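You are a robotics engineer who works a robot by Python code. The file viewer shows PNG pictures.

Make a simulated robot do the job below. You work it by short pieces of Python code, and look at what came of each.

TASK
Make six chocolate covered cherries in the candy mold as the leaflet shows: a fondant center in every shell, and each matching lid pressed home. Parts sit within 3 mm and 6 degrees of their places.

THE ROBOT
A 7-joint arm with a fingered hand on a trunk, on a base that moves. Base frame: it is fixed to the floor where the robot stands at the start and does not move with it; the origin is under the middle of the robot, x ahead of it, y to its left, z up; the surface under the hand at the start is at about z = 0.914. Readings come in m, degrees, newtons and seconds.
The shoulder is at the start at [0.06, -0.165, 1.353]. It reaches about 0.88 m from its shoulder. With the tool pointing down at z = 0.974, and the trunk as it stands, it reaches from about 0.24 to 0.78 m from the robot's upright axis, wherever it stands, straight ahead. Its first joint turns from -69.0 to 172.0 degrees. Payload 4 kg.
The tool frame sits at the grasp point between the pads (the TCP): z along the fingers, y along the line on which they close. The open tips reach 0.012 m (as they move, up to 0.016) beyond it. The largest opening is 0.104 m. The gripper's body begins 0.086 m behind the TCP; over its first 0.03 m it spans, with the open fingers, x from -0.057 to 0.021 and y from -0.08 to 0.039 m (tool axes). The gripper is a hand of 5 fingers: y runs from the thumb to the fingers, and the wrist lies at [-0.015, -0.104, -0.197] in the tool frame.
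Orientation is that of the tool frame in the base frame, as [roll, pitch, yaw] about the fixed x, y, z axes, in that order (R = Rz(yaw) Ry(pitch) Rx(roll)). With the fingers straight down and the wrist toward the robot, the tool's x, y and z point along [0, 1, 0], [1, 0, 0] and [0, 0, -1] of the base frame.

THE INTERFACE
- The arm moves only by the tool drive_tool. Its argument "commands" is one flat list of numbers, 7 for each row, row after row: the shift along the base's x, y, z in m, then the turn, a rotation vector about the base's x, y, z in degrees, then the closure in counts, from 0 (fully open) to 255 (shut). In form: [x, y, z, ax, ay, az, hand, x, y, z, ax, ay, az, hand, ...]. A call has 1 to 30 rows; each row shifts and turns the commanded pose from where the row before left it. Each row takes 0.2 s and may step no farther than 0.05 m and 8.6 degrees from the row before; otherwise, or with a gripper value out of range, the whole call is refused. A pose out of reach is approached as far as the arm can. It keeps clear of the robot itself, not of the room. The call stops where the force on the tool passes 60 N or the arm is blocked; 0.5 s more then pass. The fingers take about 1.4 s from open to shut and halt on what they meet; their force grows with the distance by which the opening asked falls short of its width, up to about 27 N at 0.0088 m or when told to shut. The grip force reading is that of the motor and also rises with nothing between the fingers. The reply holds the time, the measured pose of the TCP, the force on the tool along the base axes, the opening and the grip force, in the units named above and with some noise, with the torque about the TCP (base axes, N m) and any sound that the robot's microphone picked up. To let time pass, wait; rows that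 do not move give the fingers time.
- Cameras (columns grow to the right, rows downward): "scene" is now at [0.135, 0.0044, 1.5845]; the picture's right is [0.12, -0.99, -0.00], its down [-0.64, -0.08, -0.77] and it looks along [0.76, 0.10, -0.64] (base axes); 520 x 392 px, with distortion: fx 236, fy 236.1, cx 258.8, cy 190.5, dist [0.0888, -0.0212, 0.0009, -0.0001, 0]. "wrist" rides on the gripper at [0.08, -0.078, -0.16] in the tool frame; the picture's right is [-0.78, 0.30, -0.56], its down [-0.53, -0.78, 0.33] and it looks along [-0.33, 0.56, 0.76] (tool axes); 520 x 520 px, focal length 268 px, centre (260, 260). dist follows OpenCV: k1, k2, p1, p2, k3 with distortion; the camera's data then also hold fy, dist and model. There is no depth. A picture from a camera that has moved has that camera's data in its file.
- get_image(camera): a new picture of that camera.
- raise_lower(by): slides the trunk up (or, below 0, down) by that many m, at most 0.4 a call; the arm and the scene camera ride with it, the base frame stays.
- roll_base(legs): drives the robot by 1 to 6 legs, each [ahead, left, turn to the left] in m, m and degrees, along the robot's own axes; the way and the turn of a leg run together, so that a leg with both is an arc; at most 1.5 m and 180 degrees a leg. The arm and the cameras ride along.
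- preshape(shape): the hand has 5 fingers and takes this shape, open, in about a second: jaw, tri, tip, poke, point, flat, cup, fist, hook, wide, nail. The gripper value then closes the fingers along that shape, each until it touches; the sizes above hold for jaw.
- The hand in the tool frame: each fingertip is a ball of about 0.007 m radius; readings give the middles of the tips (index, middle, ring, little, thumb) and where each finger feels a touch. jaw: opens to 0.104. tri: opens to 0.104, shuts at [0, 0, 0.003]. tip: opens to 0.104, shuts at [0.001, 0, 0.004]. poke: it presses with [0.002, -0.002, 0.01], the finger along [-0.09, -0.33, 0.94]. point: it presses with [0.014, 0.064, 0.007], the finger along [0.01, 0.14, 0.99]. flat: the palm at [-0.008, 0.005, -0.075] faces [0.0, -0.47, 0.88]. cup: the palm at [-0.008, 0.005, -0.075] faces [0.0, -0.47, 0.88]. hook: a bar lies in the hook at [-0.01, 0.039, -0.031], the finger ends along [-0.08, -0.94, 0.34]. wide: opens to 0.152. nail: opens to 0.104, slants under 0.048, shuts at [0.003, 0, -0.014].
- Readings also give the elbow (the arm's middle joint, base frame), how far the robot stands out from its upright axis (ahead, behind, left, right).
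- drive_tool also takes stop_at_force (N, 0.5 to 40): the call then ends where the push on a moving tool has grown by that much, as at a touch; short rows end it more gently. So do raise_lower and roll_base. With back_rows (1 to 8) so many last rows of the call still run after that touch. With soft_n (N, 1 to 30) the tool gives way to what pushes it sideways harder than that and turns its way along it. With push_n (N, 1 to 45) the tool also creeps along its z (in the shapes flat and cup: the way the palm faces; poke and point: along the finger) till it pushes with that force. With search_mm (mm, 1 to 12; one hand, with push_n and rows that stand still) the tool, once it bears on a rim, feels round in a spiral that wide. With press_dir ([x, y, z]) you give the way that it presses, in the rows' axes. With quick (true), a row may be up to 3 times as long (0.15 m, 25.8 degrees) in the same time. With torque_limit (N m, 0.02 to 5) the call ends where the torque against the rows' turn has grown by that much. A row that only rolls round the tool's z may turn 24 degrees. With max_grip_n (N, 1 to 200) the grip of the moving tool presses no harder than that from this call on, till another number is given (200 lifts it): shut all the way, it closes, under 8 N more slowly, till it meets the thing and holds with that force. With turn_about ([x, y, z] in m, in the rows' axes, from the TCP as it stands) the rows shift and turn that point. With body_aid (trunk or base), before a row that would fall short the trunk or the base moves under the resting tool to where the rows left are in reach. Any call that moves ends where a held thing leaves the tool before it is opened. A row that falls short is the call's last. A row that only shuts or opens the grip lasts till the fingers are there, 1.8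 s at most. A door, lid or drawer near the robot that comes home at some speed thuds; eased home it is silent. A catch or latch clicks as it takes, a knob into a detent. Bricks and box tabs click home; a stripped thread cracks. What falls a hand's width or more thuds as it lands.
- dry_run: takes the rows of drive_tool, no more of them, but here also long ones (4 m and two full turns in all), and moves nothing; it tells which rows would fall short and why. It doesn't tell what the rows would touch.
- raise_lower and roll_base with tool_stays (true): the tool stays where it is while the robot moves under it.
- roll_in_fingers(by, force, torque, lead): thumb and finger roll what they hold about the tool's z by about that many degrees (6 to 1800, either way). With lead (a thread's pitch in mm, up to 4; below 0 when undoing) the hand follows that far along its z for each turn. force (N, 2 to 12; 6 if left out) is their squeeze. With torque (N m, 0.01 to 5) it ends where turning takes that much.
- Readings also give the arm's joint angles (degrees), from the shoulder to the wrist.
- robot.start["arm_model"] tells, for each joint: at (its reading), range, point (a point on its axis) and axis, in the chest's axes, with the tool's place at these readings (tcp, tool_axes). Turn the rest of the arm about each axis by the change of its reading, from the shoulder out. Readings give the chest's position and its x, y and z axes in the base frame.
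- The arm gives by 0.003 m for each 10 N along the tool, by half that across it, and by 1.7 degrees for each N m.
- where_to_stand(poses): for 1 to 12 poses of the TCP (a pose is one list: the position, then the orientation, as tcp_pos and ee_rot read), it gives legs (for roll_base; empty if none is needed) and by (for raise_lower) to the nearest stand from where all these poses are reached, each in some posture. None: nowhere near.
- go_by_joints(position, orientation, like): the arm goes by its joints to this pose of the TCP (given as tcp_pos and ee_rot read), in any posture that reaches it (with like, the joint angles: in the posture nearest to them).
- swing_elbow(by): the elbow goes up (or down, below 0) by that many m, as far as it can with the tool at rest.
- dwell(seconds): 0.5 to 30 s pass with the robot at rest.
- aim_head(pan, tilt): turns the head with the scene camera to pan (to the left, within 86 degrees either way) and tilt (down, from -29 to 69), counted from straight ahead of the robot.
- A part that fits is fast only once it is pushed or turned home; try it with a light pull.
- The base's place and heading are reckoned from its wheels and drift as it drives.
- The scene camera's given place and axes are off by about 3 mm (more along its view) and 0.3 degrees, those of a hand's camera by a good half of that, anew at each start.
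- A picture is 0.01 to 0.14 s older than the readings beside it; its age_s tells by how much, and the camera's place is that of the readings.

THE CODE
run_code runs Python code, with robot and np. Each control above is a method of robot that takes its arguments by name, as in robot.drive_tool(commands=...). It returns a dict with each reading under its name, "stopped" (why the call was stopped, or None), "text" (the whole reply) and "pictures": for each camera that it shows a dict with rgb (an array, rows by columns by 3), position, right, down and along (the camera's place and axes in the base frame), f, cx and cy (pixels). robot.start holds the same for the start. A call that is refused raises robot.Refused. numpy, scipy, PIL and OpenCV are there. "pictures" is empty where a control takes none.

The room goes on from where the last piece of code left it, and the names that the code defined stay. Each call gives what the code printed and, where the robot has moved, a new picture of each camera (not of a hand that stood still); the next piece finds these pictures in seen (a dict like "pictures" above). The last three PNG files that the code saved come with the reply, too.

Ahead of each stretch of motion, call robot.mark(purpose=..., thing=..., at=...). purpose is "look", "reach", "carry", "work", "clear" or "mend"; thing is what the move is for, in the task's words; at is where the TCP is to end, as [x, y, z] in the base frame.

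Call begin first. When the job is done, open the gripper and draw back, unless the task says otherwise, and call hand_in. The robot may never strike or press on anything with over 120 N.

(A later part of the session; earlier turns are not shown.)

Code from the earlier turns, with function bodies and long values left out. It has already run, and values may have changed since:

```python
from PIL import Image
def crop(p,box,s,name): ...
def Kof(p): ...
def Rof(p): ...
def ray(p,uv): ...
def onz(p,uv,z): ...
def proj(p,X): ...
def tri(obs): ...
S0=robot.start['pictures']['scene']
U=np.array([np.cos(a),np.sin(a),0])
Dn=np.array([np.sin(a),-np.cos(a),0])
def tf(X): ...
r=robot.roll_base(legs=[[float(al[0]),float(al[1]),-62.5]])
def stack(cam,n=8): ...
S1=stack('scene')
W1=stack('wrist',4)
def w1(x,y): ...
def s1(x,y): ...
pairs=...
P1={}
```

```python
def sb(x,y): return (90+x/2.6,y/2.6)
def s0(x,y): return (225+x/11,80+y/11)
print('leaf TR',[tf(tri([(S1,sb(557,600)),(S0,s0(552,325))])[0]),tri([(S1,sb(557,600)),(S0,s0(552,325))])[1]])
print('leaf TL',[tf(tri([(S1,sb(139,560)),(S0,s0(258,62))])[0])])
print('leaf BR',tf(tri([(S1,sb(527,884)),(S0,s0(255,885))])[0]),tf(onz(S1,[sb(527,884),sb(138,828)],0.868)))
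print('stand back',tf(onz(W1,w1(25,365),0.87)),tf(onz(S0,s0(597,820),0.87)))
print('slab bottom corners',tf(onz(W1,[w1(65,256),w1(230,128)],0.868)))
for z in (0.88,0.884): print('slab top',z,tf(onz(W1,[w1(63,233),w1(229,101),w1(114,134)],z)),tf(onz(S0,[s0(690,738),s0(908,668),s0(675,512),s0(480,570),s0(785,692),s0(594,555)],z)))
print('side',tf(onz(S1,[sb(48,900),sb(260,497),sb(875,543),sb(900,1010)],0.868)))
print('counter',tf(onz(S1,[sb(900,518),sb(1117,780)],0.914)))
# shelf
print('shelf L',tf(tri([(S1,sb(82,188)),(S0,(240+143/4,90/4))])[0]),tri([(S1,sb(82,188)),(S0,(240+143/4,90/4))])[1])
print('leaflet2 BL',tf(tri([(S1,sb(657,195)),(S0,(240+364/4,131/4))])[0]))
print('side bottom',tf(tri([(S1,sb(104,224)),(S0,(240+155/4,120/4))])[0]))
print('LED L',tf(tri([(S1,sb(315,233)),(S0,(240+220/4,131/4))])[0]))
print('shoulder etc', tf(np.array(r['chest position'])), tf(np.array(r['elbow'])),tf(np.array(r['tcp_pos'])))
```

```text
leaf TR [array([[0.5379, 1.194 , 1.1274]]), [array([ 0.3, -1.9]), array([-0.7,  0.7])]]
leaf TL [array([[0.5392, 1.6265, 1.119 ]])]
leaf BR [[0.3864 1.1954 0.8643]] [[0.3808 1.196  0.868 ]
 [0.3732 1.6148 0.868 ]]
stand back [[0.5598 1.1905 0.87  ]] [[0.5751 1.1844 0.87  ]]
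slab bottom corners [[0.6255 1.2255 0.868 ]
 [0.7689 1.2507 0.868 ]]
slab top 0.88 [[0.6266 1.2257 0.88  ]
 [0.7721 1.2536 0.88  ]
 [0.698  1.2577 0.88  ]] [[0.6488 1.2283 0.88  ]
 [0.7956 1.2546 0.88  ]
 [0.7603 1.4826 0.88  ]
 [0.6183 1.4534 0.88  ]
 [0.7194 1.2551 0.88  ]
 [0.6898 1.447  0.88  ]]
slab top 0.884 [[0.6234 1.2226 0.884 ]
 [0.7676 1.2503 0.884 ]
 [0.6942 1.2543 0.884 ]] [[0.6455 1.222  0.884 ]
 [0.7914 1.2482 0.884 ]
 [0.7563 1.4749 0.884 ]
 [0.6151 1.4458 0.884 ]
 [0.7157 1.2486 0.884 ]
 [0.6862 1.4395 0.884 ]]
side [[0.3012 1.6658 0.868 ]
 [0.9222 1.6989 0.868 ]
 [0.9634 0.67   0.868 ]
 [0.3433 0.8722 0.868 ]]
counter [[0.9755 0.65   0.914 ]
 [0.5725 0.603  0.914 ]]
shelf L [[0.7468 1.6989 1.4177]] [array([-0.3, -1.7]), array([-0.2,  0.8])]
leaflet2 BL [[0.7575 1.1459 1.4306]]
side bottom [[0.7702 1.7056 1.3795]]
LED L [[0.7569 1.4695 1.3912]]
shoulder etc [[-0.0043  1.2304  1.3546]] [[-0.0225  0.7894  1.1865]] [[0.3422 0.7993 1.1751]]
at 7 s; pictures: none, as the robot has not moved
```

```python
from scipy.spatial.transform import Rotation as Rot
from scipy.optimize import least_squares
AM=robot.start['arm_model']
q0=np.array(AM['at']); AX=np.array(AM['axis']); AX/=np.linalg.norm(AX,axis=1)[:,None]; PT=np.array(AM['point']); RNG=np.array(AM['range'])
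T0=np.array(AM['tcp']); u_,s_,v_=np.linalg.svd(np.array(AM['tool_axes']).T); R0=u_@v_
def rod(ax,an):
    K=np.array([[0,-ax[2],ax[1]],[ax[2],0,-ax[0]],[-ax[1],ax[0],0]]); return np.eye(3)+np.sin(an)*K+(1-np.cos(an))*K@K
def fk(q):
    R=np.eye(3);t=np.zeros(3);pts=[];axs=[]
    for i in range(7):
        pts.append(R@PT[i]+t);axs.append(R@AX[i])
        Ri=rod(AX[i],np.radians(q[i]-q0[i])); t=R@(PT[i]-Ri@PT[i])+t; R=R@Ri
    return R@T0+t,R@R0,np.array(pts),np.array(axs)
def jac(q):
    p,R,pts,axs=fk(q); return p,R,pts,np.vstack([np.cross(axs,p-pts).T,axs.T])
def Rtool(psi,ty=0,tx=0):
    c,s=np.cos(np.radians(psi)),np.sin(np.radians(psi))
    return np.array([[-s,c,0],[c,s,0],[0,0,-1.]]).T@Rot.from_euler('yx',[ty,tx],degrees=True).as_matrix()
def ikstep(q,p,R,n=30):
    q=np.array(q,float)
    for i in range(n):
        pp,RR,pts,J=jac(q); e=np.r_[p-pp,Rot.from_matrix(R@RR.T).as_rotvec()]
        if np.linalg.norm(e)<1e-5: return q,True
        dq=J.T@np.linalg.solve(J@J.T+1e-4*np.eye(6),e); m=np.abs(dq).max()
        q+=np.degrees(dq*min(1,0.4/m))
    return q,np.linalg.norm(e)<1e-3
def selfmotion(q,p,R,step=6):
    q,ok=ikstep(q,p,R,80)
    if not ok: return []
    out=[q]
    for sg in (1,-1):
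        qq=q.copy();prev=None
        for i in range(45):
            J=jac(qq)[3]; n=np.linalg.svd(J)[2][-1]
            if prev is None: n=n*sg*np.sign(n[2])
            elif n@prev<0: n=-n
            prev=n; qq,ok=ikstep(qq+n*step,p,R,6)
            if not ok: break
            out.append(qq)
    return [x for x in out if np.all(x>RNG[:,0]+2) and np.all(x<RNG[:,1]-2)]
LB=np.array([0.380,1.192,0.868]); LT=np.array([0.537,1.192,1.127])
def dleaf(X):
    X=np.atleast_2d(X); e=LT-LB; L=np.linalg.norm(e); e=e/L
    d=X-LB; s=np.clip(d@e,0,L); u=np.clip(d[:,1],0,0.435)
    return np.linalg.norm(d-s[:,None]*e-u[:,None]*np.array([0,1,0]),axis=1)
def Rz(a): return Rot.from_euler('z',a,degrees=True).as_matrix()
def armpts(q,st):
    p,R,pts,_=fk(q); C=np.array([st[0],st[1],st[3]]); Rc=Rz(st[2])
    return pts@Rc.T+C
def evalpose(st,p,R,qinit=(30,40,30,60,30,-30,0)):
    C=np.array([st[0],st[1],st[3]]); Rc=Rz(st[2])
    sols=selfmotion(qinit,Rc.T@(np.array(p)-C),Rc.T@R); res=[]
    for q in sols:
        A=armpts(q,st); seg=np.linspace(A[3],A[5],25); seg2=np.linspace(A[1],A[3],10)
        res.append((min(dleaf(seg).min(),dleaf(seg2).min()),A[3],q))
    return res
import time;t=time.time()
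for st in [(-0.004,1.23,1.8,1.355),(0.05,1.25,20,1.40),(0.05,1.25,45,1.40),(0.05,1.15,45,1.40),(0.05,1.05,45,1.35),(0.05,1.35,45,1.40),(0.05,1.2,65,1.40)]:
    print(st)
    for p,psi in [((0.64,1.40,0.895),90),((0.695,1.41,0.895),80),((0.66,1.29,0.895),80),((0.677,1.352,0.89),73),((0.54,0.77,0.875),-24),((0.706,0.776,0.88),0),((0.41,1.07,0.88),30)]:
        res=evalpose(st,p,Rtool(psi))
        if not res: print('  ',p,psi,'none');continue
        b=max(res,key=lambda x:x[0]); w=min(res,key=lambda x:x[0])
        print('  ',p,psi,len(res),'best %.3f'%b[0],b[1].round(2),b[2].round(0),'worst %.3f'%w[0],w[1].round(2))
print(time.time()-t)
```

```text
(-0.004, 1.23, 1.8, 1.355)
   (0.64, 1.4, 0.895) 90 none
   (0.695, 1.41, 0.895) 80 none
   (0.66, 1.29, 0.895) 80 63 best 0.033 [0.37 1.13 1.22] [  68.   -5. -118.    7.  155.  -56.  -87.] worst 0.033 [0.37 1.13 1.22]
   (0.677, 1.352, 0.89) 73 none
   (0.54, 0.77, 0.875) -24 74 best 0.397 [0.12 0.84 1.12] [  8.  45.  -6.  76.  30. -50.  26.] worst 0.212 [0.34 1.09 1.16]
   (0.706, 0.776, 0.88) 0 none
   (0.41, 1.07, 0.88) 30 52 best 0.242 [0.06 1.17 1.03] [ -3. -19.  29. 114.  18. -84. -61.] worst 0.242 [0.15 0.78 1.21]
(0.05, 1.25, 20, 1.4)
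   (0.64, 1.4, 0.895) 90 51 best 0.071 [0.49 1.12 1.31] [  75.   21. -128.   53.  161.  -28.  -85.] worst 0.000 [0.35 1.22 1.13]
   (0.695, 1.41, 0.895) 80 65 best 0.076 [0.48 1.16 1.28] [  71.   15. -124.   35.  161.  -33.  -79.] worst 0.007 [0.39 1.22 1.17]
   (0.66, 1.29, 0.895) 80 70 best 0.090 [0.48 1.04 1.32] [  75.   36. -126.   62.  160.  -24.  -85.] worst 0.000 [0.34 1.21 1.13]
   (0.677, 1.352, 0.89) 73 61 best 0.072 [0.49 1.09 1.31] [  74.   27. -127.   55.  159.  -19.  -73.] worst 0.000 [0.35 1.27 1.16]
   (0.54, 0.77, 0.875) -24 78 best 0.397 [0.15 0.85 1.2 ] [-32.  46.  23.  78.  37. -35.  30.] worst 0.158 [0.42 1.1  1.18]
   (0.706, 0.776, 0.88) 0 56 best 0.357 [0.37 0.9  1.25] [ 35.  59. -65.  24. 138. -27. -53.] worst 0.268 [0.41 0.98 1.22]
   (0.41, 1.07, 0.88) 30 67 best 0.242 [0.24 0.8  1.31] [-29.  76. -34. 117. -21. -28.  87.] worst 0.149 [0.45 1.24 1.26]
(0.05, 1.25, 45, 1.4)
   (0.64, 1.4, 0.895) 90 72 best 0.089 [0.53 1.12 1.33] [  71.   57. -121.   72.  159.  -19.  -86.] worst 0.000 [0.34 1.31 1.11]
   (0.695, 1.41, 0.895) 80 68 best 0.106 [0.53 1.14 1.32] [  69.   53. -118.   61.  159.  -20.  -79.] worst 0.000 [0.38 1.23 1.11]
   (0.66, 1.29, 0.895) 80 73 best 0.097 [0.51 1.04 1.33] [  62.   70. -112.   75.  161.  -19.  -91.] worst 0.002 [0.39 1.34 1.16]
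   (0.677, 1.352, 0.89) 73 73 best 0.089 [0.52 1.09 1.33] [  69.   62. -120.   72.  162.  -12.  -79.] worst 0.000 [0.34 1.23 1.09]
   (0.54, 0.77, 0.875) -24 37 best 0.396 [0.19 0.87 1.27] [-63.  37.  39.  73.  50. -18.  35.] worst 0.134 [0.44 1.11 1.17]
   (0.706, 0.776, 0.88) 0 41 best 0.295 [0.4  0.95 1.24] [-14.  62. -15.  11. 157. -36. -70.] worst 0.270 [0.41 0.97 1.23]
   (0.41, 1.07, 0.88) 30 33 best 0.242 [0.05 1.17 1.1 ] [-21. -21.  75. 115.  48. -73. -66.] worst 0.134 [0.39 1.31 1.15]
(0.05, 1.15, 45, 1.4)
   (0.64, 1.4, 0.895) 90 70 best 0.088 [0.53 1.1  1.32] [  74.   42. -125.   62.  161.  -19.  -79.] worst 0.000 [0.39 1.11 1.12]
   (0.695, 1.41, 0.895) 80 66 best 0.100 [0.53 1.12 1.3 ] [  71.   38. -120.   48.  157.  -22.  -69.] worst 0.000 [0.42 1.14 1.15]
   (0.66, 1.29, 0.895) 80 73 best 0.104 [0.53 1.01 1.33] [  72.   58. -123.   72.  159.  -14.  -79.] worst 0.000 [0.34 1.24 1.13]
   (0.677, 1.352, 0.89) 73 72 best 0.092 [0.54 1.07 1.32] [  74.   48. -127.   65.  161.   -9.  -67.] worst 0.000 [0.35 1.27 1.16]
   (0.54, 0.77, 0.875) -24 42 best 0.397 [0.14 0.84 1.17] [-46.  18.  51.  91.  28. -41.  29.] worst 0.128 [0.45 1.1  1.17]
   (0.706, 0.776, 0.88) 0 55 best 0.418 [0.35 0.8  1.28] [-44.  63.  13.  56. 103. -14. -13.] worst 0.187 [0.46 1.03 1.18]
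   (0.41, 1.07, 0.88) 30 57 best 0.242 [0.39 0.81 1.32] [-46.  75. -32. 122. -35. -50. 116.] worst 0.174 [0.36 1.3  1.19]
(0.05, 1.05, 45, 1.35)
   (0.64, 1.4, 0.895) 90 69 best 0.080 [0.52 1.08 1.29] [  81.   29. -131.   53.  160.  -22.  -66.] worst 0.000 [0.35 1.2  1.14]
   (0.695, 1.41, 0.895) 80 66 best 0.082 [0.51 1.11 1.27] [  77.   24. -128.   36.  160.  -27.  -60.] worst 0.001 [0.41 1.17 1.15]
   (0.66, 1.29, 0.895) 80 76 best 0.110 [0.53 0.94 1.26] [  68.   52. -102.   71.  107.  -23.  -30.] worst 0.002 [0.34 1.21 1.14]
   (0.677, 1.352, 0.89) 73 73 best 0.089 [0.53 1.06 1.31] [  85.   34. -139.   60.  161.  -10.  -52.] worst 0.000 [0.35 1.17 1.11]
   (0.54, 0.77, 0.875) -24 48 best 0.397 [0.12 0.83 1.06] [-31.   4.  57. 111.  15. -61.  23.] worst 0.121 [0.45 1.11 1.16]
   (0.706, 0.776, 0.88) 0 53 best 0.439 [0.3  0.71 1.17] [-38.  47.  36.  81.  47. -40.  20.] worst 0.161 [0.48 1.05 1.17]
   (0.41, 1.07, 0.88) 30 50 best 0.242 [0.49 0.82 1.28] [  55.   73. -128.  133.  -16.  -70.  122.] worst 0.242 [0.11 0.77 1.1 ]
(0.05, 1.35, 45, 1.4)
   (0.64, 1.4, 0.895) 90 74 best 0.084 [0.51 1.14 1.34] [  65.   69. -116.   76.  162.  -24.  -98.] worst 0.000 [0.4  1.12 1.17]
   (0.695, 1.41, 0.895) 80 70 best 0.103 [0.51 1.41 1.33] [  81.   19.  145.   66.  -70.  -64. -140.] worst 0.000 [0.38 1.24 1.11]
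   (0.66, 1.29, 0.895) 80 70 best 0.089 [0.53 1.36 1.33] [  79.   29.  143.   73.  -71.  -73. -153.] worst 0.000 [0.41 1.38 1.15]
   (0.677, 1.352, 0.89) 73 71 best 0.087 [0.52 1.4  1.33] [  80.   22.  144.   73.  -63.  -67. -145.] worst 0.000 [0.34 1.23 1.09]
   (0.54, 0.77, 0.875) -24 40 best 0.361 [0.26 0.97 1.28] [-61.  48.  26.  44. 144. -15. -46.] worst 0.187 [0.37 1.1  1.16]
   (0.706, 0.776, 0.88) 0 none
   (0.41, 1.07, 0.88) 30 37 best 0.242 [0.07 1.19 1.1 ] [-28. -10.  80. 103.  61. -74. -70.] worst 0.110 [0.41 1.31 1.13]
(0.05, 1.2, 65, 1.4)
   (0.64, 1.4, 0.895) 90 72 best 0.094 [0.55 1.12 1.34] [  50.   76. -100.   76.  161.  -16.  -88.] worst 0.000 [0.39 1.12 1.11]
   (0.695, 1.41, 0.895) 80 69 best 0.113 [0.55 1.14 1.32] [  52.   72. -100.   66.  161.  -17.  -80.] worst 0.000 [0.37 1.26 1.11]
   (0.66, 1.29, 0.895) 80 63 best 0.100 [0.52 1.03 1.34] [-30.  80. -19.  79. 158. -17. -90.] worst 0.000 [0.38 1.33 1.14]
   (0.677, 1.352, 0.89) 73 69 best 0.093 [0.54 1.08 1.33] [ 27.  80. -77.  76. 160.  -9. -78.] worst 0.000 [0.34 1.26 1.09]
   (0.54, 0.77, 0.875) -24 26 best 0.393 [0.18 0.89 1.24] [-62.  12.  58.  73.  55. -24.  19.] worst 0.166 [0.35 1.11 1.1 ]
   (0.706, 0.776, 0.88) 0 34 best 0.310 [0.4  0.94 1.25] [-50.  50.  23.  21. 157. -32. -69.] worst 0.247 [0.42 0.99 1.2 ]
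   (0.41, 1.07, 0.88) 30 14 best 0.242 [0.05 0.94 1.23] [-62. -11.  43. 116.  56. -29. -28.] worst 0.185 [0.27 1.32 1.09]
9.368116617202759
at 7 s; pictures: none, as the robot has not moved
```

```python
def swivel(A):
    s,e,w=A[1],A[3],A[5]; a=(w-s)/np.linalg.norm(w-s); dn=np.array([0,0,-1.]); dn=dn-a*(dn@a); dn/=np.linalg.norm(dn); rt=np.cross(dn,a)
    v=e-s; return np.degrees(np.arctan2(v@rt,v@dn))
def table(st,p,R):
    res=evalpose(st,p,R)
    res=[(swivel(armpts(q,st)),c,e,q) for c,e,q in res if q[5]<0 and q[4]>-30]
    out=[]
    for sw in (45,60,75,90,105,120,135,150):
        c=[x for x in res if abs(x[0]-sw)<5]
        out.append('%d:%s'%(sw,('%.3f'%min(c,key=lambda x:abs(x[0]-sw))[1]) if c else ' -- '))
    return ' '.join(out),res
print(Rtool(90,15)@np.array([-0.015,-0.104,-0.197]))
for st in [(0.05,1.15,50,1.40),(0.05,1.05,50,1.30),(0.05,1.0,55,1.22),(0.05,1.1,65,1.30)]:
    print(st)
    for psi,ty in [(90,0),(90,15),(110,0),(110,15),(127,0)]:
        for p in [(0.64,1.40,0.895),(0.695,1.41,0.895)]:
            s,res=table(st,p,Rtool(psi,ty)); 
            qq=min(res,key=lambda x:abs(x[0]-100))[3].round(0) if res else None
            print('  ',psi,ty,p[0],s,qq)
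d=robot.dry_run(commands=[0,0,-0.1,0,0,0,0]); print(d)
```

```text
[ 0.0655 -0.104   0.1864]
(0.05, 1.15, 50, 1.4)
   90 0 0.64 45:0.014 60:0.029 75:0.046 90:0.060 105:0.077 120:0.088 135: --  150: --  [ 51.  53. -83.  65. 112. -28. -51.]
   90 0 0.695 45:0.026 60:0.045 75:0.062 90:0.078 105:0.093 120:0.104 135: --  150: --  [ 55.  45. -84.  45. 127. -36. -68.]
   90 15 0.64 45:0.020 60:0.039 75:0.056 90:0.070 105:0.085 120:0.097 135: --  150: --  [ 52.  46. -81.  46. 132. -47. -65.]
   90 15 0.695 45: --  60: --  75: --  90: --  105: --  120: --  135: --  150: --  None
   110 0 0.64 45:0.018 60:0.038 75:0.056 90:0.072 105:0.088 120:0.100 135: --  150: --  [ 54.  48. -83.  53. 126. -45. -82.]
   110 0 0.695 45:0.059 60:0.064 75:0.072 90:0.080 105:0.087 120:0.092 135: --  150: --  [ 58.  34. -84.  21. 136. -58. -98.]
   110 15 0.64 45:0.052 60:0.058 75:0.064 90:0.070 105:0.075 120:0.080 135: --  150: --  [ 57.  32. -86.  19. 137. -70. -89.]
   110 15 0.695 45: --  60: --  75: --  90: --  105: --  120: --  135: --  150: --  None
   127 0 0.64 45:0.030 60:0.045 75:0.061 90:0.077 105:0.090 120:0.102 135: --  150: --  [  57.   41.  -87.   39.  132.  -59. -102.]
   127 0 0.695 45: --  60: --  75: --  90: --  105: --  120: --  135: --  150: --  None
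(0.05, 1.05, 50, 1.3)
   90 0 0.64 45:0.051 60:0.057 75:0.061 90:0.067 105:0.074 120:0.082 135:0.086 150: --  [ 72.  46. -97.  66. 108. -33. -34.]
   90 0 0.695 45:0.048 60:0.057 75:0.066 90:0.075 105:0.083 120:0.089 135: --  150: --  [ 71.  39. -94.  45. 121. -40. -52.]
   90 15 0.64 45:0.058 60:0.063 75:0.070 90:0.077 105:0.082 120:0.088 135: --  150: --  [ 70.  40. -95.  48. 133. -48. -51.]
   90 15 0.695 45: --  60: --  75: --  90: --  105: --  120: --  135: --  150: --  None
   110 0 0.64 45:0.049 60:0.057 75:0.065 90:0.073 105:0.081 120:0.089 135: --  150: --  [ 71.  41. -95.  53. 126. -48. -68.]
   110 0 0.695 45:0.032 60:0.039 75:0.045 90:0.049 105:0.054 120:0.058 135: --  150: --  [ 71.  26. -95.  17. 137. -62. -86.]
   110 15 0.64 45:0.025 60:0.030 75:0.035 90:0.039 105:0.043 120:0.047 135: --  150: --  [ 70.  24. -95.  15. 140. -73. -79.]
   110 15 0.695 45: --  60: --  75: --  90: --  105: --  120: --  135: --  150: --  None
   127 0 0.64 45:0.029 60:0.041 75:0.052 90:0.059 105:0.071 120:0.079 135: --  150: --  [ 71.  33. -94.  37. 132. -64. -90.]
   127 0 0.695 45: --  60: --  75: --  90: --  105: --  120: --  135: --  150: --  None
(0.05, 1.0, 55, 1.22)
   90 0 0.64 45:0.072 60:0.076 75:0.075 90:0.075 105:0.076 120:0.078 135:0.079 150: --  [  82.   49. -100.   68.  107.  -38.  -26.]
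   90 0 0.695 45:0.074 60:0.079 75:0.081 90:0.083 105:0.085 120:0.086 135:0.086 150: --  [ 80.  43. -97.  48. 119. -44. -43.]
   90 15 0.64 45:0.083 60:0.087 75:0.088 90:0.089 105:0.089 120:0.088 135: --  150: --  [ 79.  45. -98.  51. 131. -50. -41.]
   90 15 0.695 45: --  60: --  75: --  90: --  105: --  120: --  135: --  150: --  [ 76.  25. -72.   7. 117. -70. -60.]
   110 0 0.64 45:0.073 60:0.077 75:0.079 90:0.080 105:0.082 120:0.083 135: --  150: --  [ 81.  45. -98.  55. 126. -51. -60.]
   110 0 0.695 45:0.043 60:0.048 75:0.051 90:0.054 105:0.056 120:0.057 135: --  150: --  [ 79.  32. -95.  25. 133. -63. -76.]
   110 15 0.64 45:0.040 60:0.042 75:0.044 90:0.046 105:0.047 120:0.048 135: --  150: --  [ 78.  31. -94.  25. 137. -74. -68.]
   110 15 0.695 45: --  60: --  75: --  90: --  105: --  120: --  135: --  150: --  None
   127 0 0.64 45:0.055 60:0.059 75:0.062 90:0.065 105:0.067 120:0.070 135: --  150: --  [ 80.  37. -98.  40. 134. -66. -83.]
   127 0 0.695 45: --  60: --  75: --  90: --  105: --  120: --  135: --  150: --  None
(0.05, 1.1, 65, 1.3)
   90 0 0.64 45:0.050 60:0.056 75:0.061 90:0.069 105:0.079 120:0.090 135:0.094 150: --  [ 42.  74. -65.  82. 101. -32. -32.]
   90 0 0.695 45:0.054 60:0.064 75:0.074 90:0.085 105:0.098 120:0.110 135:0.117 150: --  [ 50.  69. -71.  66. 114. -38. -47.]
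   90 15 0.64 45:0.061 60:0.068 75:0.075 90:0.086 105:0.094 120:0.104 135: --  150: --  [ 47.  69. -70.  67. 126. -45. -48.]
   90 15 0.695 45:0.046 60:0.057 75:0.069 90:0.080 105:0.093 120:0.103 135: --  150: --  [ 57.  62. -77.  46. 134. -54. -60.]
   110 0 0.64 45:0.052 60:0.061 75:0.069 90:0.079 105:0.091 120:0.105 135: --  150: --  [ 51.  70. -73.  71. 122. -45. -67.]
   110 0 0.695 45:0.043 60:0.055 75:0.068 90:0.083 105:0.097 120:0.110 135: --  150: --  [ 58.  63. -79.  52. 129. -53. -78.]
   110 15 0.64 45:0.039 60:0.049 75:0.060 90:0.074 105:0.089 120:0.101 135: --  150: --  [ 57.  62. -79.  52. 133. -63. -71.]
   110 15 0.695 45:0.045 60:0.046 75:0.048 90:0.050 105:0.052 120:0.053 135: --  150: --  [ 64.  43. -85.  10. 140. -81. -87.]
   127 0 0.64 45:0.043 60:0.053 75:0.064 90:0.078 105:0.094 120:0.108 135: --  150: --  [ 55.  65. -76.  61. 127. -59. -86.]
   127 0 0.695 45:0.019 60:0.036 75:0.053 90:0.067 105:0.083 120:0.095 135: --  150: --  [ 62.  56. -81.  37. 132. -69. -97.]
{'stopped': None, 'text': 'every row is in reach\nfingertips at the last pose, as now bent (base frame): [[0.902, 0.021, 1.073], [0.887, 0.012, 1.072], [0.873, 0.003, 1.076], [0.859, -0.002, 1.095], [0.839, 0.12, 1.074]]', 'every row is in reach': '', 'fingertips at the last pose, as now bent (base frame)': [[0.902, 0.021, 1.073], [0.887, 0.012, 1.072], [0.873, 0.003, 1.076], [0.859, -0.002, 1.095], [0.839, 0.12, 1.074]], 'pictures': {}}
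at 7 s; pictures: scene, wrist
```

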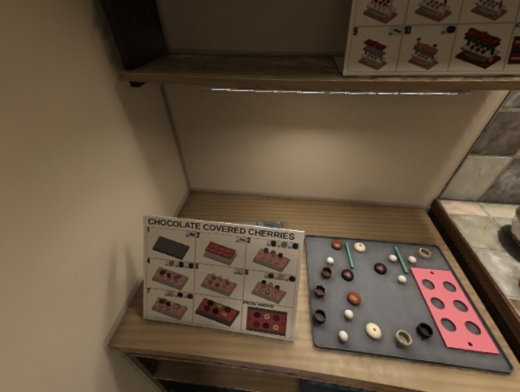

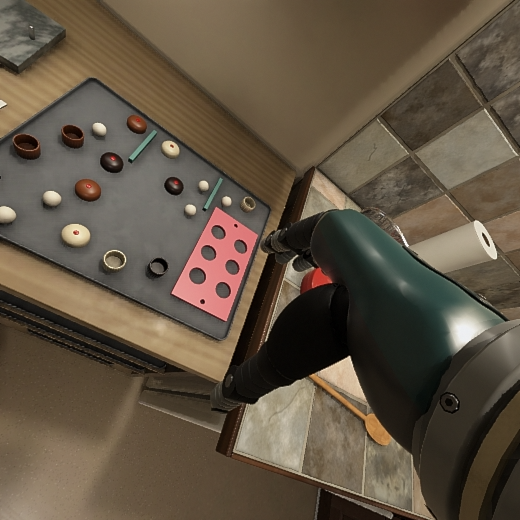

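```python
B=np.array([Dn,U,[0,0,1.]]).T   # table frame -> base frame
LOG=[]; ST={'r':r,'hand':0}
def pose(r=None):
    r=r or ST['r']
    return B.T@np.array(r['tcp_pos']), B.T@Rot.from_euler('xyz',r['ee_rot'],degrees=True).as_matrix()
def psiof(R): return np.degrees(np.arctan2(R[1,1],R[0,1]))
def stand(r=None):
    r=r or ST['r']; c=B.T@np.array(r['chest position']); return (c[0],c[1],r['robot x, y, heading'][2]+62.5,c[2])
def show(r,full=False):
    ST['r']=r; LOG.append(r); p,R=pose(r)
    print('t',r['time'],'tcp',p,'psi %.1f'%psiof(R),'zax',R[:,2].round(3),'F',r['force'],'T',r['ft_torque'],'gap',r['finger_gap'],'gf',r['gripper_force'],'stopped',r['stopped'])
    print('   q',r['joint angles'],'elbow',(B.T@np.array(r['elbow'])).round(3),'stand',np.round(stand(r),3))
    known=('time','tcp_pos','ee_rot','force','ft_torque','finger_gap','gripper_force','shape','joint angles','elbow','trunk travel','robot x','stands out','chest','head pan')+(() if full else ('fingertips',))
    for l in r['text'].split('\n'):
        if not l.startswith(known): print('   ',l)
    return r
def mark(purpose,thing,p): robot.mark(purpose=purpose,thing=thing,at=[round(float(x),4) for x in B@np.array(p)])
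from scipy.interpolate import PchipInterpolator
def plan(wps,hand=None,vmax=0.04,wmax=7.5,start=None,nmin=2):
    """wps: list of (p,R) in the table frame; smooth path, eased at both ends. hand: closure at the end, or list per waypoint"""
    p0,R0_=start or pose()
    Ps=[p0]+[np.array(w[0],float) for w in wps]; Rs=[R0_]+[w[1] for w in wps]
    for i in range(1,len(Rs)):
        if Rs[i] is None: Rs[i]=Rs[i-1]
    rv=np.array([Rot.from_matrix(R@R0_.T).as_rotvec() for R in Rs])
    h0=ST['hand']; hs=[h0]+(list(hand) if isinstance(hand,(list,tuple)) else [h0 if hand is None else hand]*len(wps))
    c=[0]
    for i in range(1,len(Ps)):
        c.append(c[-1]+max(np.linalg.norm(Ps[i]-Ps[i-1])/vmax,np.degrees(np.linalg.norm(rv[i]-rv[i-1]))/wmax,1e-3))
    c=np.array(c); f=PchipInterpolator(c,np.c_[np.array(Ps),rv,hs])
    for n in range(max(nmin,int(np.ceil(c[-1]))),200):
        w=np.minimum(1,np.minimum((np.arange(n)+0.7)/2.2,(n-np.arange(n)-0.4)/2.8)); s=np.r_[0,np.cumsum(w)]/w.sum()*c[-1]
        Y=f(s); RR=[Rot.from_rotvec(y[3:6]).as_matrix()@R0_ for y in Y]
        dp=np.diff(Y[:,:3],axis=0); dr=np.degrees([Rot.from_matrix(RR[i+1]@RR[i].T).as_rotvec() for i in range(n)])
        if np.linalg.norm(dp,axis=1).max()<=min(0.049,vmax*1.1) and np.linalg.norm(dr,axis=1).max()<=min(8.4,wmax*1.1): break
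    rows=np.c_[dp@B.T,dr@B.T,np.round(Y[1:,6])]
    return rows,[(Y[i,:3],RR[i]) for i in range(1,n+1)]
def drive(rows,**kw):
    rows=np.atleast_2d(rows)
    r=robot.drive_tool(commands=[float(x) for x in rows.ravel()],**kw); ST['hand']=float(rows[-1,6]); return show(r)
def go(wps,hand=None,vmax=0.04,wmax=7.5,nmin=2,**kw):
    rows,_=plan(wps,hand,vmax,wmax,nmin=nmin); assert len(rows)<=30,len(rows)
    return drive(rows,**kw)
def simq(path,q,st):
    C=np.array([st[0],st[1],st[3]]); Rc=Rz(st[2]); out=[]
    for p,R in path:
        q,ok=ikstep(q,Rc.T@(p-C),Rc.T@R); out.append(q)
    return out
mark('reach','pink mold plate',(0.54,0.77,0.98))
show(robot.preshape(shape='tip'),True)
rows,path=plan([((0.53,0.775,0.98),Rtool(-23.6))])
qs=simq(path,ST['r']['joint angles'],stand()); print(len(rows),'min-norm guess',qs[-1].round(0),armpts(qs[-1],stand())[3])
print(robot.dry_run(commands=[float(x) for x in rows.ravel()])['text'])
r=drive(rows)
```

```text
t 7.5 tcp [0.3412 0.8014 1.1757] psi 1.7 zax [-0.     0.002 -1.   ] F [-0.4, 0.6, 0.6] T [0.03, -0.01, -0.03] gap 0.1034 gf 0.0 stopped None
   q [-31.3, 52.9, 63.0, 125.8, 74.0, -90.1, 1.7] elbow [-0.022  0.789  1.186] stand [-0.004  1.231  1.8    1.352]
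    fingertips: [[-0.0005, 0.0582, 0.0031], [-0.0091, -0.0027, -0.0449], [-0.0249, -0.0073, -0.0524], [-0.0365, -0.0093, -0.0566], [0.0002, -0.0593, 0.0021]]
9 min-norm guess [  6.  57.  -5.  92.  38. -61.  34.] [0.108  0.7882 1.173 ]
every row is in reach
fingertips at the last pose, as now bent (base frame): [[0.936, -0.169, 0.977], [0.923, -0.109, 1.025], [0.907, -0.106, 1.033], [0.896, -0.105, 1.037], [0.928, -0.052, 0.978]]
t 10.5 tcp [0.5299 0.7736 0.9794] psi -23.4 zax [-0.006  0.004 -1.   ] F [-0.4, -0.1, -0.9] T [0.0, -0.01, -0.01] gap 0.104 gf 0.1 stopped None
   q [5.7, 55.1, -1.9, 92.1, 36.9, -63.2, 31.6] elbow [0.107 0.796 1.158] stand [-0.003  1.23   1.8    1.352]
    joints allow a turn about the tool's z of: [150.0, -120.0]
at 10 s; pictures: scene, wrist
```

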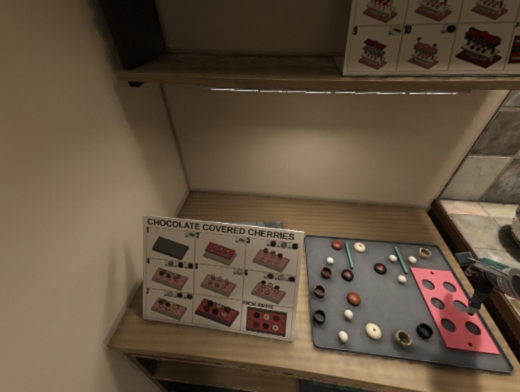

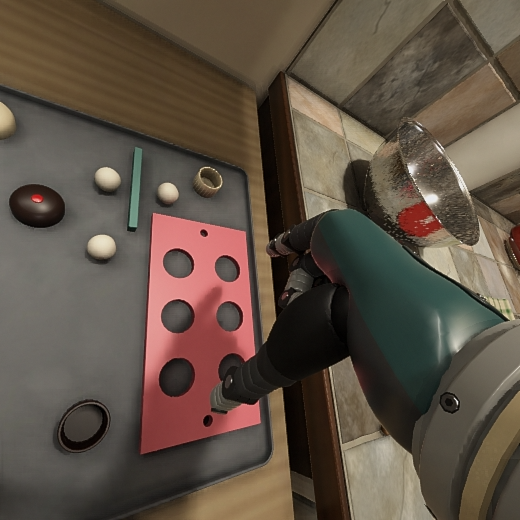

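```python
VIEWS={}
def snap(name,n=4,scene=False):
    w=stack('wrist',n); w['r']=ST['r']; VIEWS[name]=w
    if scene: VIEWS[name+'_s']=stack('scene',6)
    return w
VIEWS['W1']=W1; VIEWS['S1']=S1
W2=snap('W2',6,True)
crop(W2,(0,130,270,300),5,'a.png')
crop(W2,(40,290,290,470),5,'b.png')
print(robot.get_image(camera='wrist').keys())
```

```text
dict_keys(['stopped', 'text', 'taken', 'pictures'])
at 10 s; pictures: a.png, b.png
```

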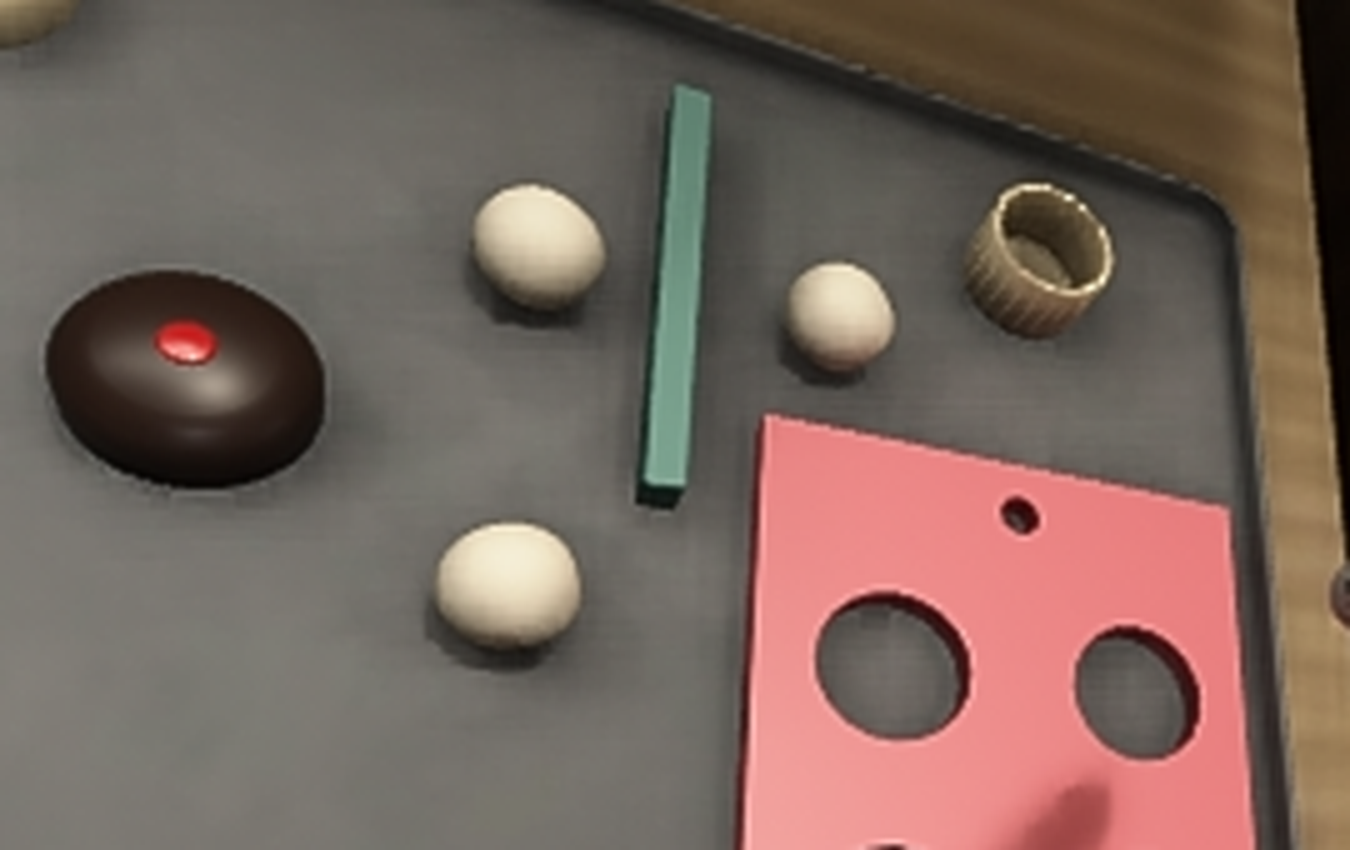

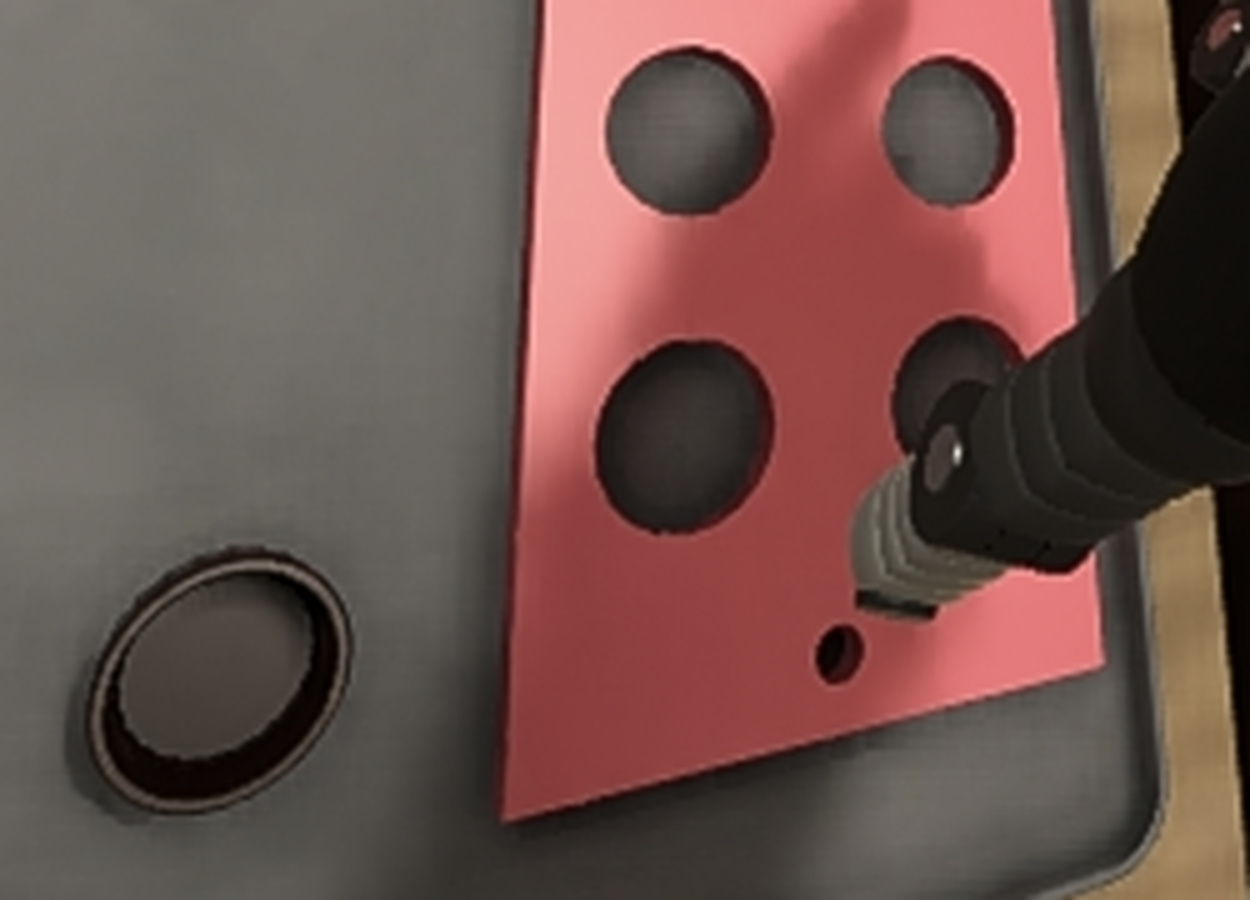

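```python
from scipy.ndimage import map_coordinates, gaussian_filter
from PIL import ImageDraw
CORR=np.zeros(6)
def cam(v,corr=None):
    if '_C' not in v: v['_C']=B.T@np.array(v['position']); v['_R']=B.T@Rof(v)
    if 'dist' in v: return v['_C'],v['_R']
    corr=CORR if corr is None else corr
    return v['_C']+v['_R']@corr[:3], v['_R']@Rot.from_rotvec(corr[3:]).as_matrix()
def pj(v,X,corr=None):
    C,R=cam(v,corr); c=(np.atleast_2d(X)-C)@R; x=c[:,:2]/c[:,2:]
    if 'dist' in v:
        k=v['dist']; r2=(x**2).sum(1,keepdims=True); x=x*(1+k[0]*r2+k[1]*r2**2)
    return x*v['f']+[v['cx'],v['cy']]
def bp(v,uv,z,corr=None):
    C,R=cam(v,corr); uv=np.atleast_2d(np.array(uv,float)); x=(uv-[v['cx'],v['cy']])/v['f']
    if 'dist' in v:
        k=v['dist']; x0=x.copy()
        for i in range(20): r2=(x**2).sum(1,keepdims=True); x=x0/(1+k[0]*r2+k[1]*r2**2)
    d=np.c_[x,np.ones(len(x))]@R.T
    return (C+d*((z-C[2])/d[:,2])[:,None]).squeeze()
def circ(c,r,n=36,R=None):
    a=np.arange(n)*2*np.pi/n; P=np.c_[np.cos(a),np.sin(a),0*a]
    if R is not None: P=P@R.T
    return np.array(c)+r*P,P
def normals(v,X,N,Tg=None):
    """image normal of a contour at X with outward 3D normal N and tangent Tg"""
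    if Tg is None: Tg=np.cross([0,0,1.],N)
    u=pj(v,X); t=pj(v,X+1e-4*Tg)-u; o=pj(v,X+1e-4*N)-u
    n=np.c_[t[:,1],-t[:,0]]; n/=np.linalg.norm(n,axis=1)[:,None]+1e-12
    return u,n*np.sign((n*o).sum(1))[:,None]
def findedge(img,u,n,rng=3,sign=0,thr=6):
    s=np.arange(-rng-1,rng+1.01,0.25); P=u[:,None,:]+s[None,:,None]*n[:,None,:]
    t=np.c_[-n[:,1],n[:,0]][:,None,:]
    val=sum(map_coordinates(img,[(P+k*t)[...,1]-0.5,(P+k*t)[...,0]-0.5],order=1,mode='nearest') for k in (-0.6,0,0.6))/3
    g=(val[:,4:]-val[:,:-4]); sg=s[2:-2]; g=np.abs(g) if sign==0 else g*sign
    i=np.argmax(g[:,2:-2],1)+2; ok=(g[np.arange(len(u)),i]>thr)&(i>2)&(i<g.shape[1]-3)
    w=np.clip(g-0.5*g[np.arange(len(u)),i][:,None],0,None)*(np.abs(sg[None]-sg[i][:,None])<=1.0)
    d=(w*sg).sum(1)/(w.sum(1)+1e-9)
    H,W=img.shape; ok&=(u[:,0]>3)&(u[:,0]<W-3)&(u[:,1]>3)&(u[:,1]<H-3)
    return u+d[:,None]*n,ok
def overlay(v,sets,box,s,name,gain=1.0):
    box=[int(b) for b in box]
    im=Image.fromarray(np.clip(255*(v['rgb']/255.)**(1/gain),0,255).astype(np.uint8)).crop(box); im=im.resize((int(im.width*s),int(im.height*s)),Image.BICUBIC); d=ImageDraw.Draw(im)
    for uv,col in sets:
        for x,y in (np.atleast_2d(uv)-box[:2])*s: d.ellipse([x-1.3,y-1.3,x+1.3,y+1.3],fill=col)
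    im.save(name)
# plate: dims = L,W,a,b,rh,pp,rp
def plate_local(dm):
    L,W,a,b,rh,pp,rp=dm; Xs=[];Ns=[]
    for i in (-1,0,1):
        for j in (-.5,.5):
            X,N=circ((i*a,j*b,0),rh,28); Xs.append(X);Ns.append(-N)
    for i in (-1,1):
        X,N=circ((i*pp,0,0),rp,12); Xs.append(X);Ns.append(-N)
    s=np.linspace(-.47,.47,30); s2=np.linspace(-.45,.45,16)
    for g in (-1,1):
        Xs.append(np.c_[s*L,0*s+g*W/2,0*s]);Ns.append(np.tile([0,g,0.],(30,1)))
        Xs.append(np.c_[0*s2+g*L/2,s2*W,0*s2]);Ns.append(np.tile([g,0,0.],(16,1)))
    return np.vstack(Xs),np.vstack(Ns)
def plate_pts(ps,dm):
    X,N=plate_local(dm); R=Rz(ps[3]); return X@R.T+ps[:3],N@R.T
def pinkimg(v): f=v['rgbf']; return f[...,0]-0.6*f[...,1]
ps=np.array([0.541,0.769,0.881,3.0]); dm=np.array([0.216,0.112,0.056,0.056,0.0165,0.097,0.004])
for it in range(5):
    obs=[]
    for v in (W1,W2):
        X,N=plate_pts(ps,dm); u,n=normals(v,X,N); e,ok=findedge(pinkimg(v),u,n,rng=6 if it<2 else 2,sign=-1,thr=15); obs.append((v,e,n,ok))
    def res(x):
        X,_=plate_pts(x[:4],x[4:11]); return np.concatenate([((pj(v,X)-e)*n).sum(1)[ok] for v,e,n,ok in obs])
    o=least_squares(res,np.r_[ps,dm],loss='soft_l1',f_scale=0.3,x_scale=[1e-3]*3+[0.3]+[1e-3]*7); ps,dm=o.x[:4],o.x[4:]
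print(ps,dm*1000,np.median(np.abs(o.fun)),len(o.fun))
X,N=plate_pts(ps,dm)
overlay(W2,[(pj(W2,X),'lime'),(pj(W2,X-[0,0,0.005]),'cyan')],(130,200,280,340),8,'a.png')
overlay(W1,[(pj(W1,X),'lime'),(pj(W1,X-[0,0,0.005]),'cyan')],(160,195,270,330),8,'b.png')
```

```text
[0.5451 0.7659 0.8716 3.8601] [221.0431 116.5733  56.1719  58.2679  16.6444  97.3454   4.5646] 0.14805877646480214 550
at 10 s; pictures: a.png, b.png
```

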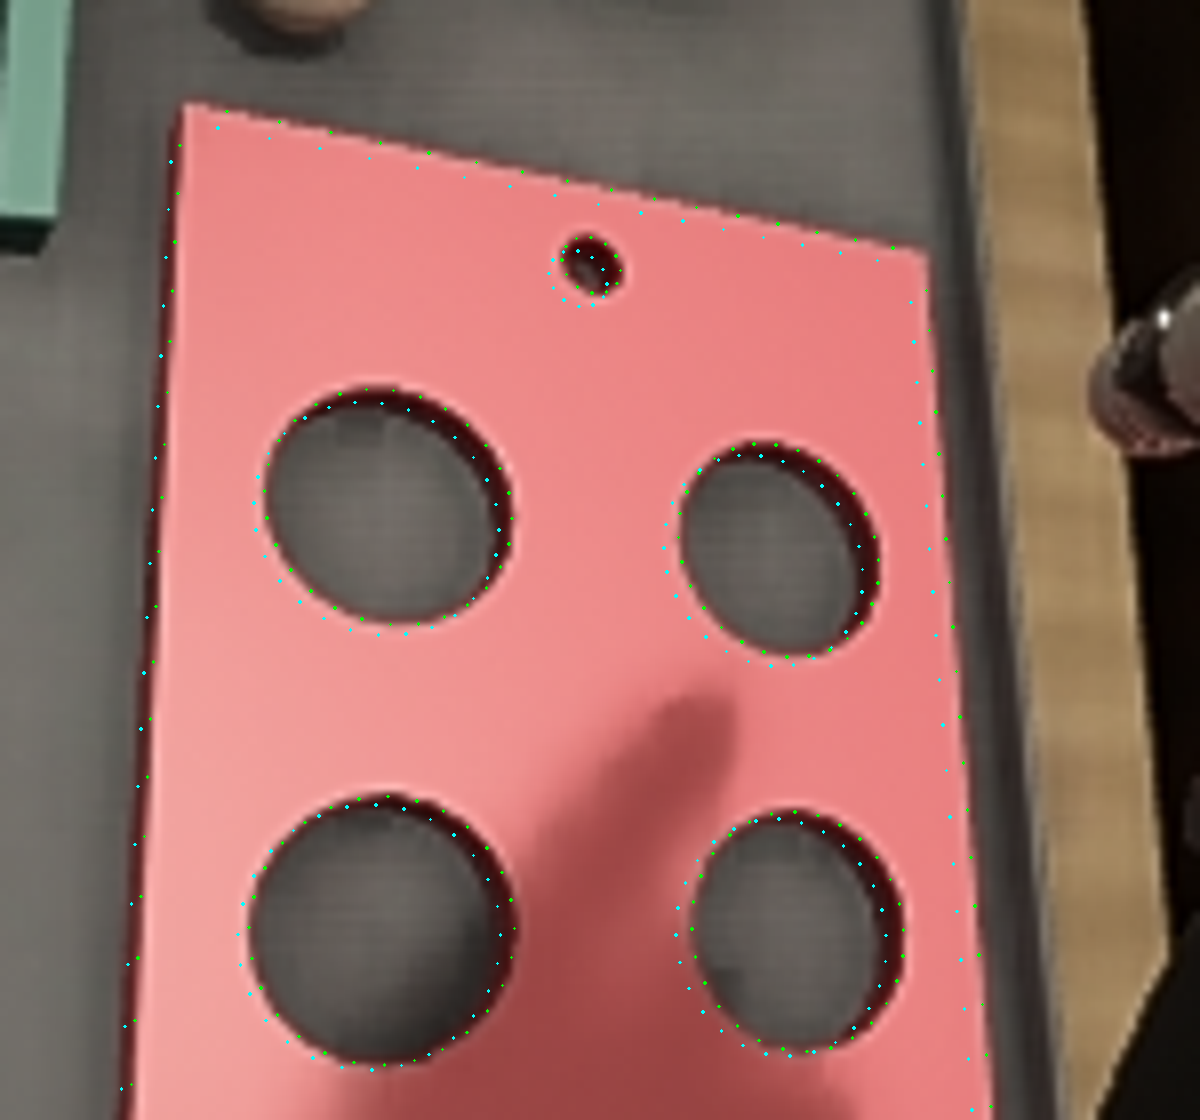

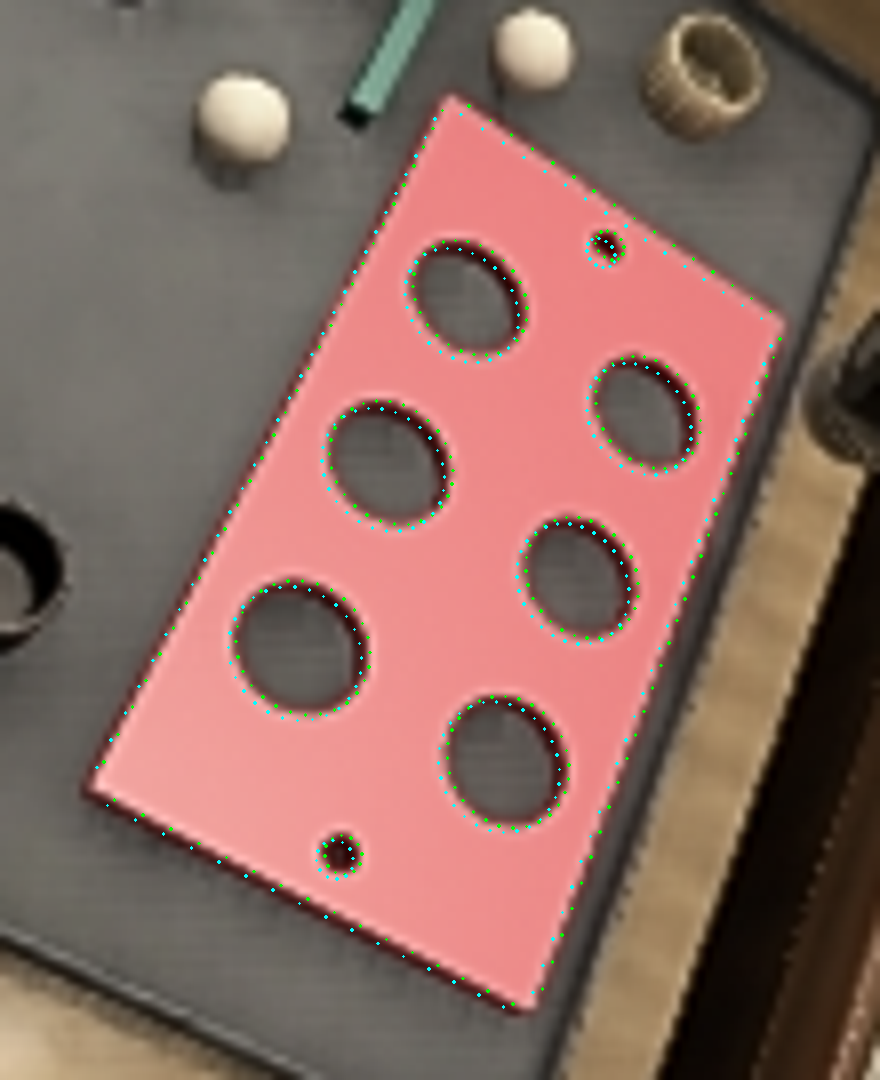

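```python
def lum(v,g=2.2): return v['rgbf'].mean(2)
v=W2; C,_=cam(v)
for i in (-1,0,1):
    for j in (-.5,.5):
        c=ps[:3]+Rz(ps[3])@[i*dm[2],j*dm[3],0]; d=(c-C)[:2]; d/=np.linalg.norm(d)
        ang=np.arctan2(d[1],d[0])+np.radians(np.linspace(-35,35,15)); N=np.c_[np.cos(ang),np.sin(ang),0*ang]
        ts=np.arange(-0.004,0.014,0.001)
        prof=[map_coordinates(v['rgbf'][...,1],(pj(v,c+dm[4]*N-[0,0,t])-0.5).T[::-1],order=1).mean() for t in ts]
        print(i,j,np.round(prof).astype(int))
print(np.round(ts*1000))
print('bar',bp(W2,[(642/5,130+484/5),(686/5,130+487/5),(677/5,130+87/5)],0.8716),bp(W2,[(636/5,130+503/5),(676/5,130+507/5)],0.864))
crop(W2,(185,155,235,205),20,'a.png'); 
im=Image.fromarray((255*(W2['rgbf']/255)**0.6).astype(np.uint8)).crop((0,170,130,275)).resize((1170,945),Image.BICUBIC); im.save('b.png')
im=Image.fromarray((255*(W2['rgbf']/255)**0.6).astype(np.uint8)).crop((200,200,370,430)).resize((850,1150),Image.BICUBIC); im.save('c.png')
```

```text
-1 -0.5 [45 44 43 41 37 34 33 34 36 36 37 38 39 40 42 42 40 39]
-1 0.5 [74 75 67 52 36 26 22 22 24 26 28 29 30 32 33 34 34 35]
0 -0.5 [137 142 139 112  66  32  21  18  21  24  30  42  58  71  78  78  78  78]
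0 0.5 [119 117 104  80  53  31  20  20  22  26  32  40  49  57  62  65  65  66]
1 -0.5 [134 139 136 109  66  33  20  18  21  24  30  43  62  76  84  85  85  85]
1 0.5 [148 153 143 112  67  35  20  17  20  23  30  44  64  78  84  85  85  85]
[-4. -3. -2. -1.  0.  1.  2.  3.  4.  5.  6.  7.  8.  9. 10. 11. 12. 13.]
bar [[0.6284 0.8525 0.8716]
 [0.63   0.8445 0.8716]
 [0.7288 0.8591 0.8716]] [[0.6277 0.8523 0.864 ]
 [0.6288 0.8448 0.864 ]]
at 10 s; pictures: a.png, b.png, c.png
```

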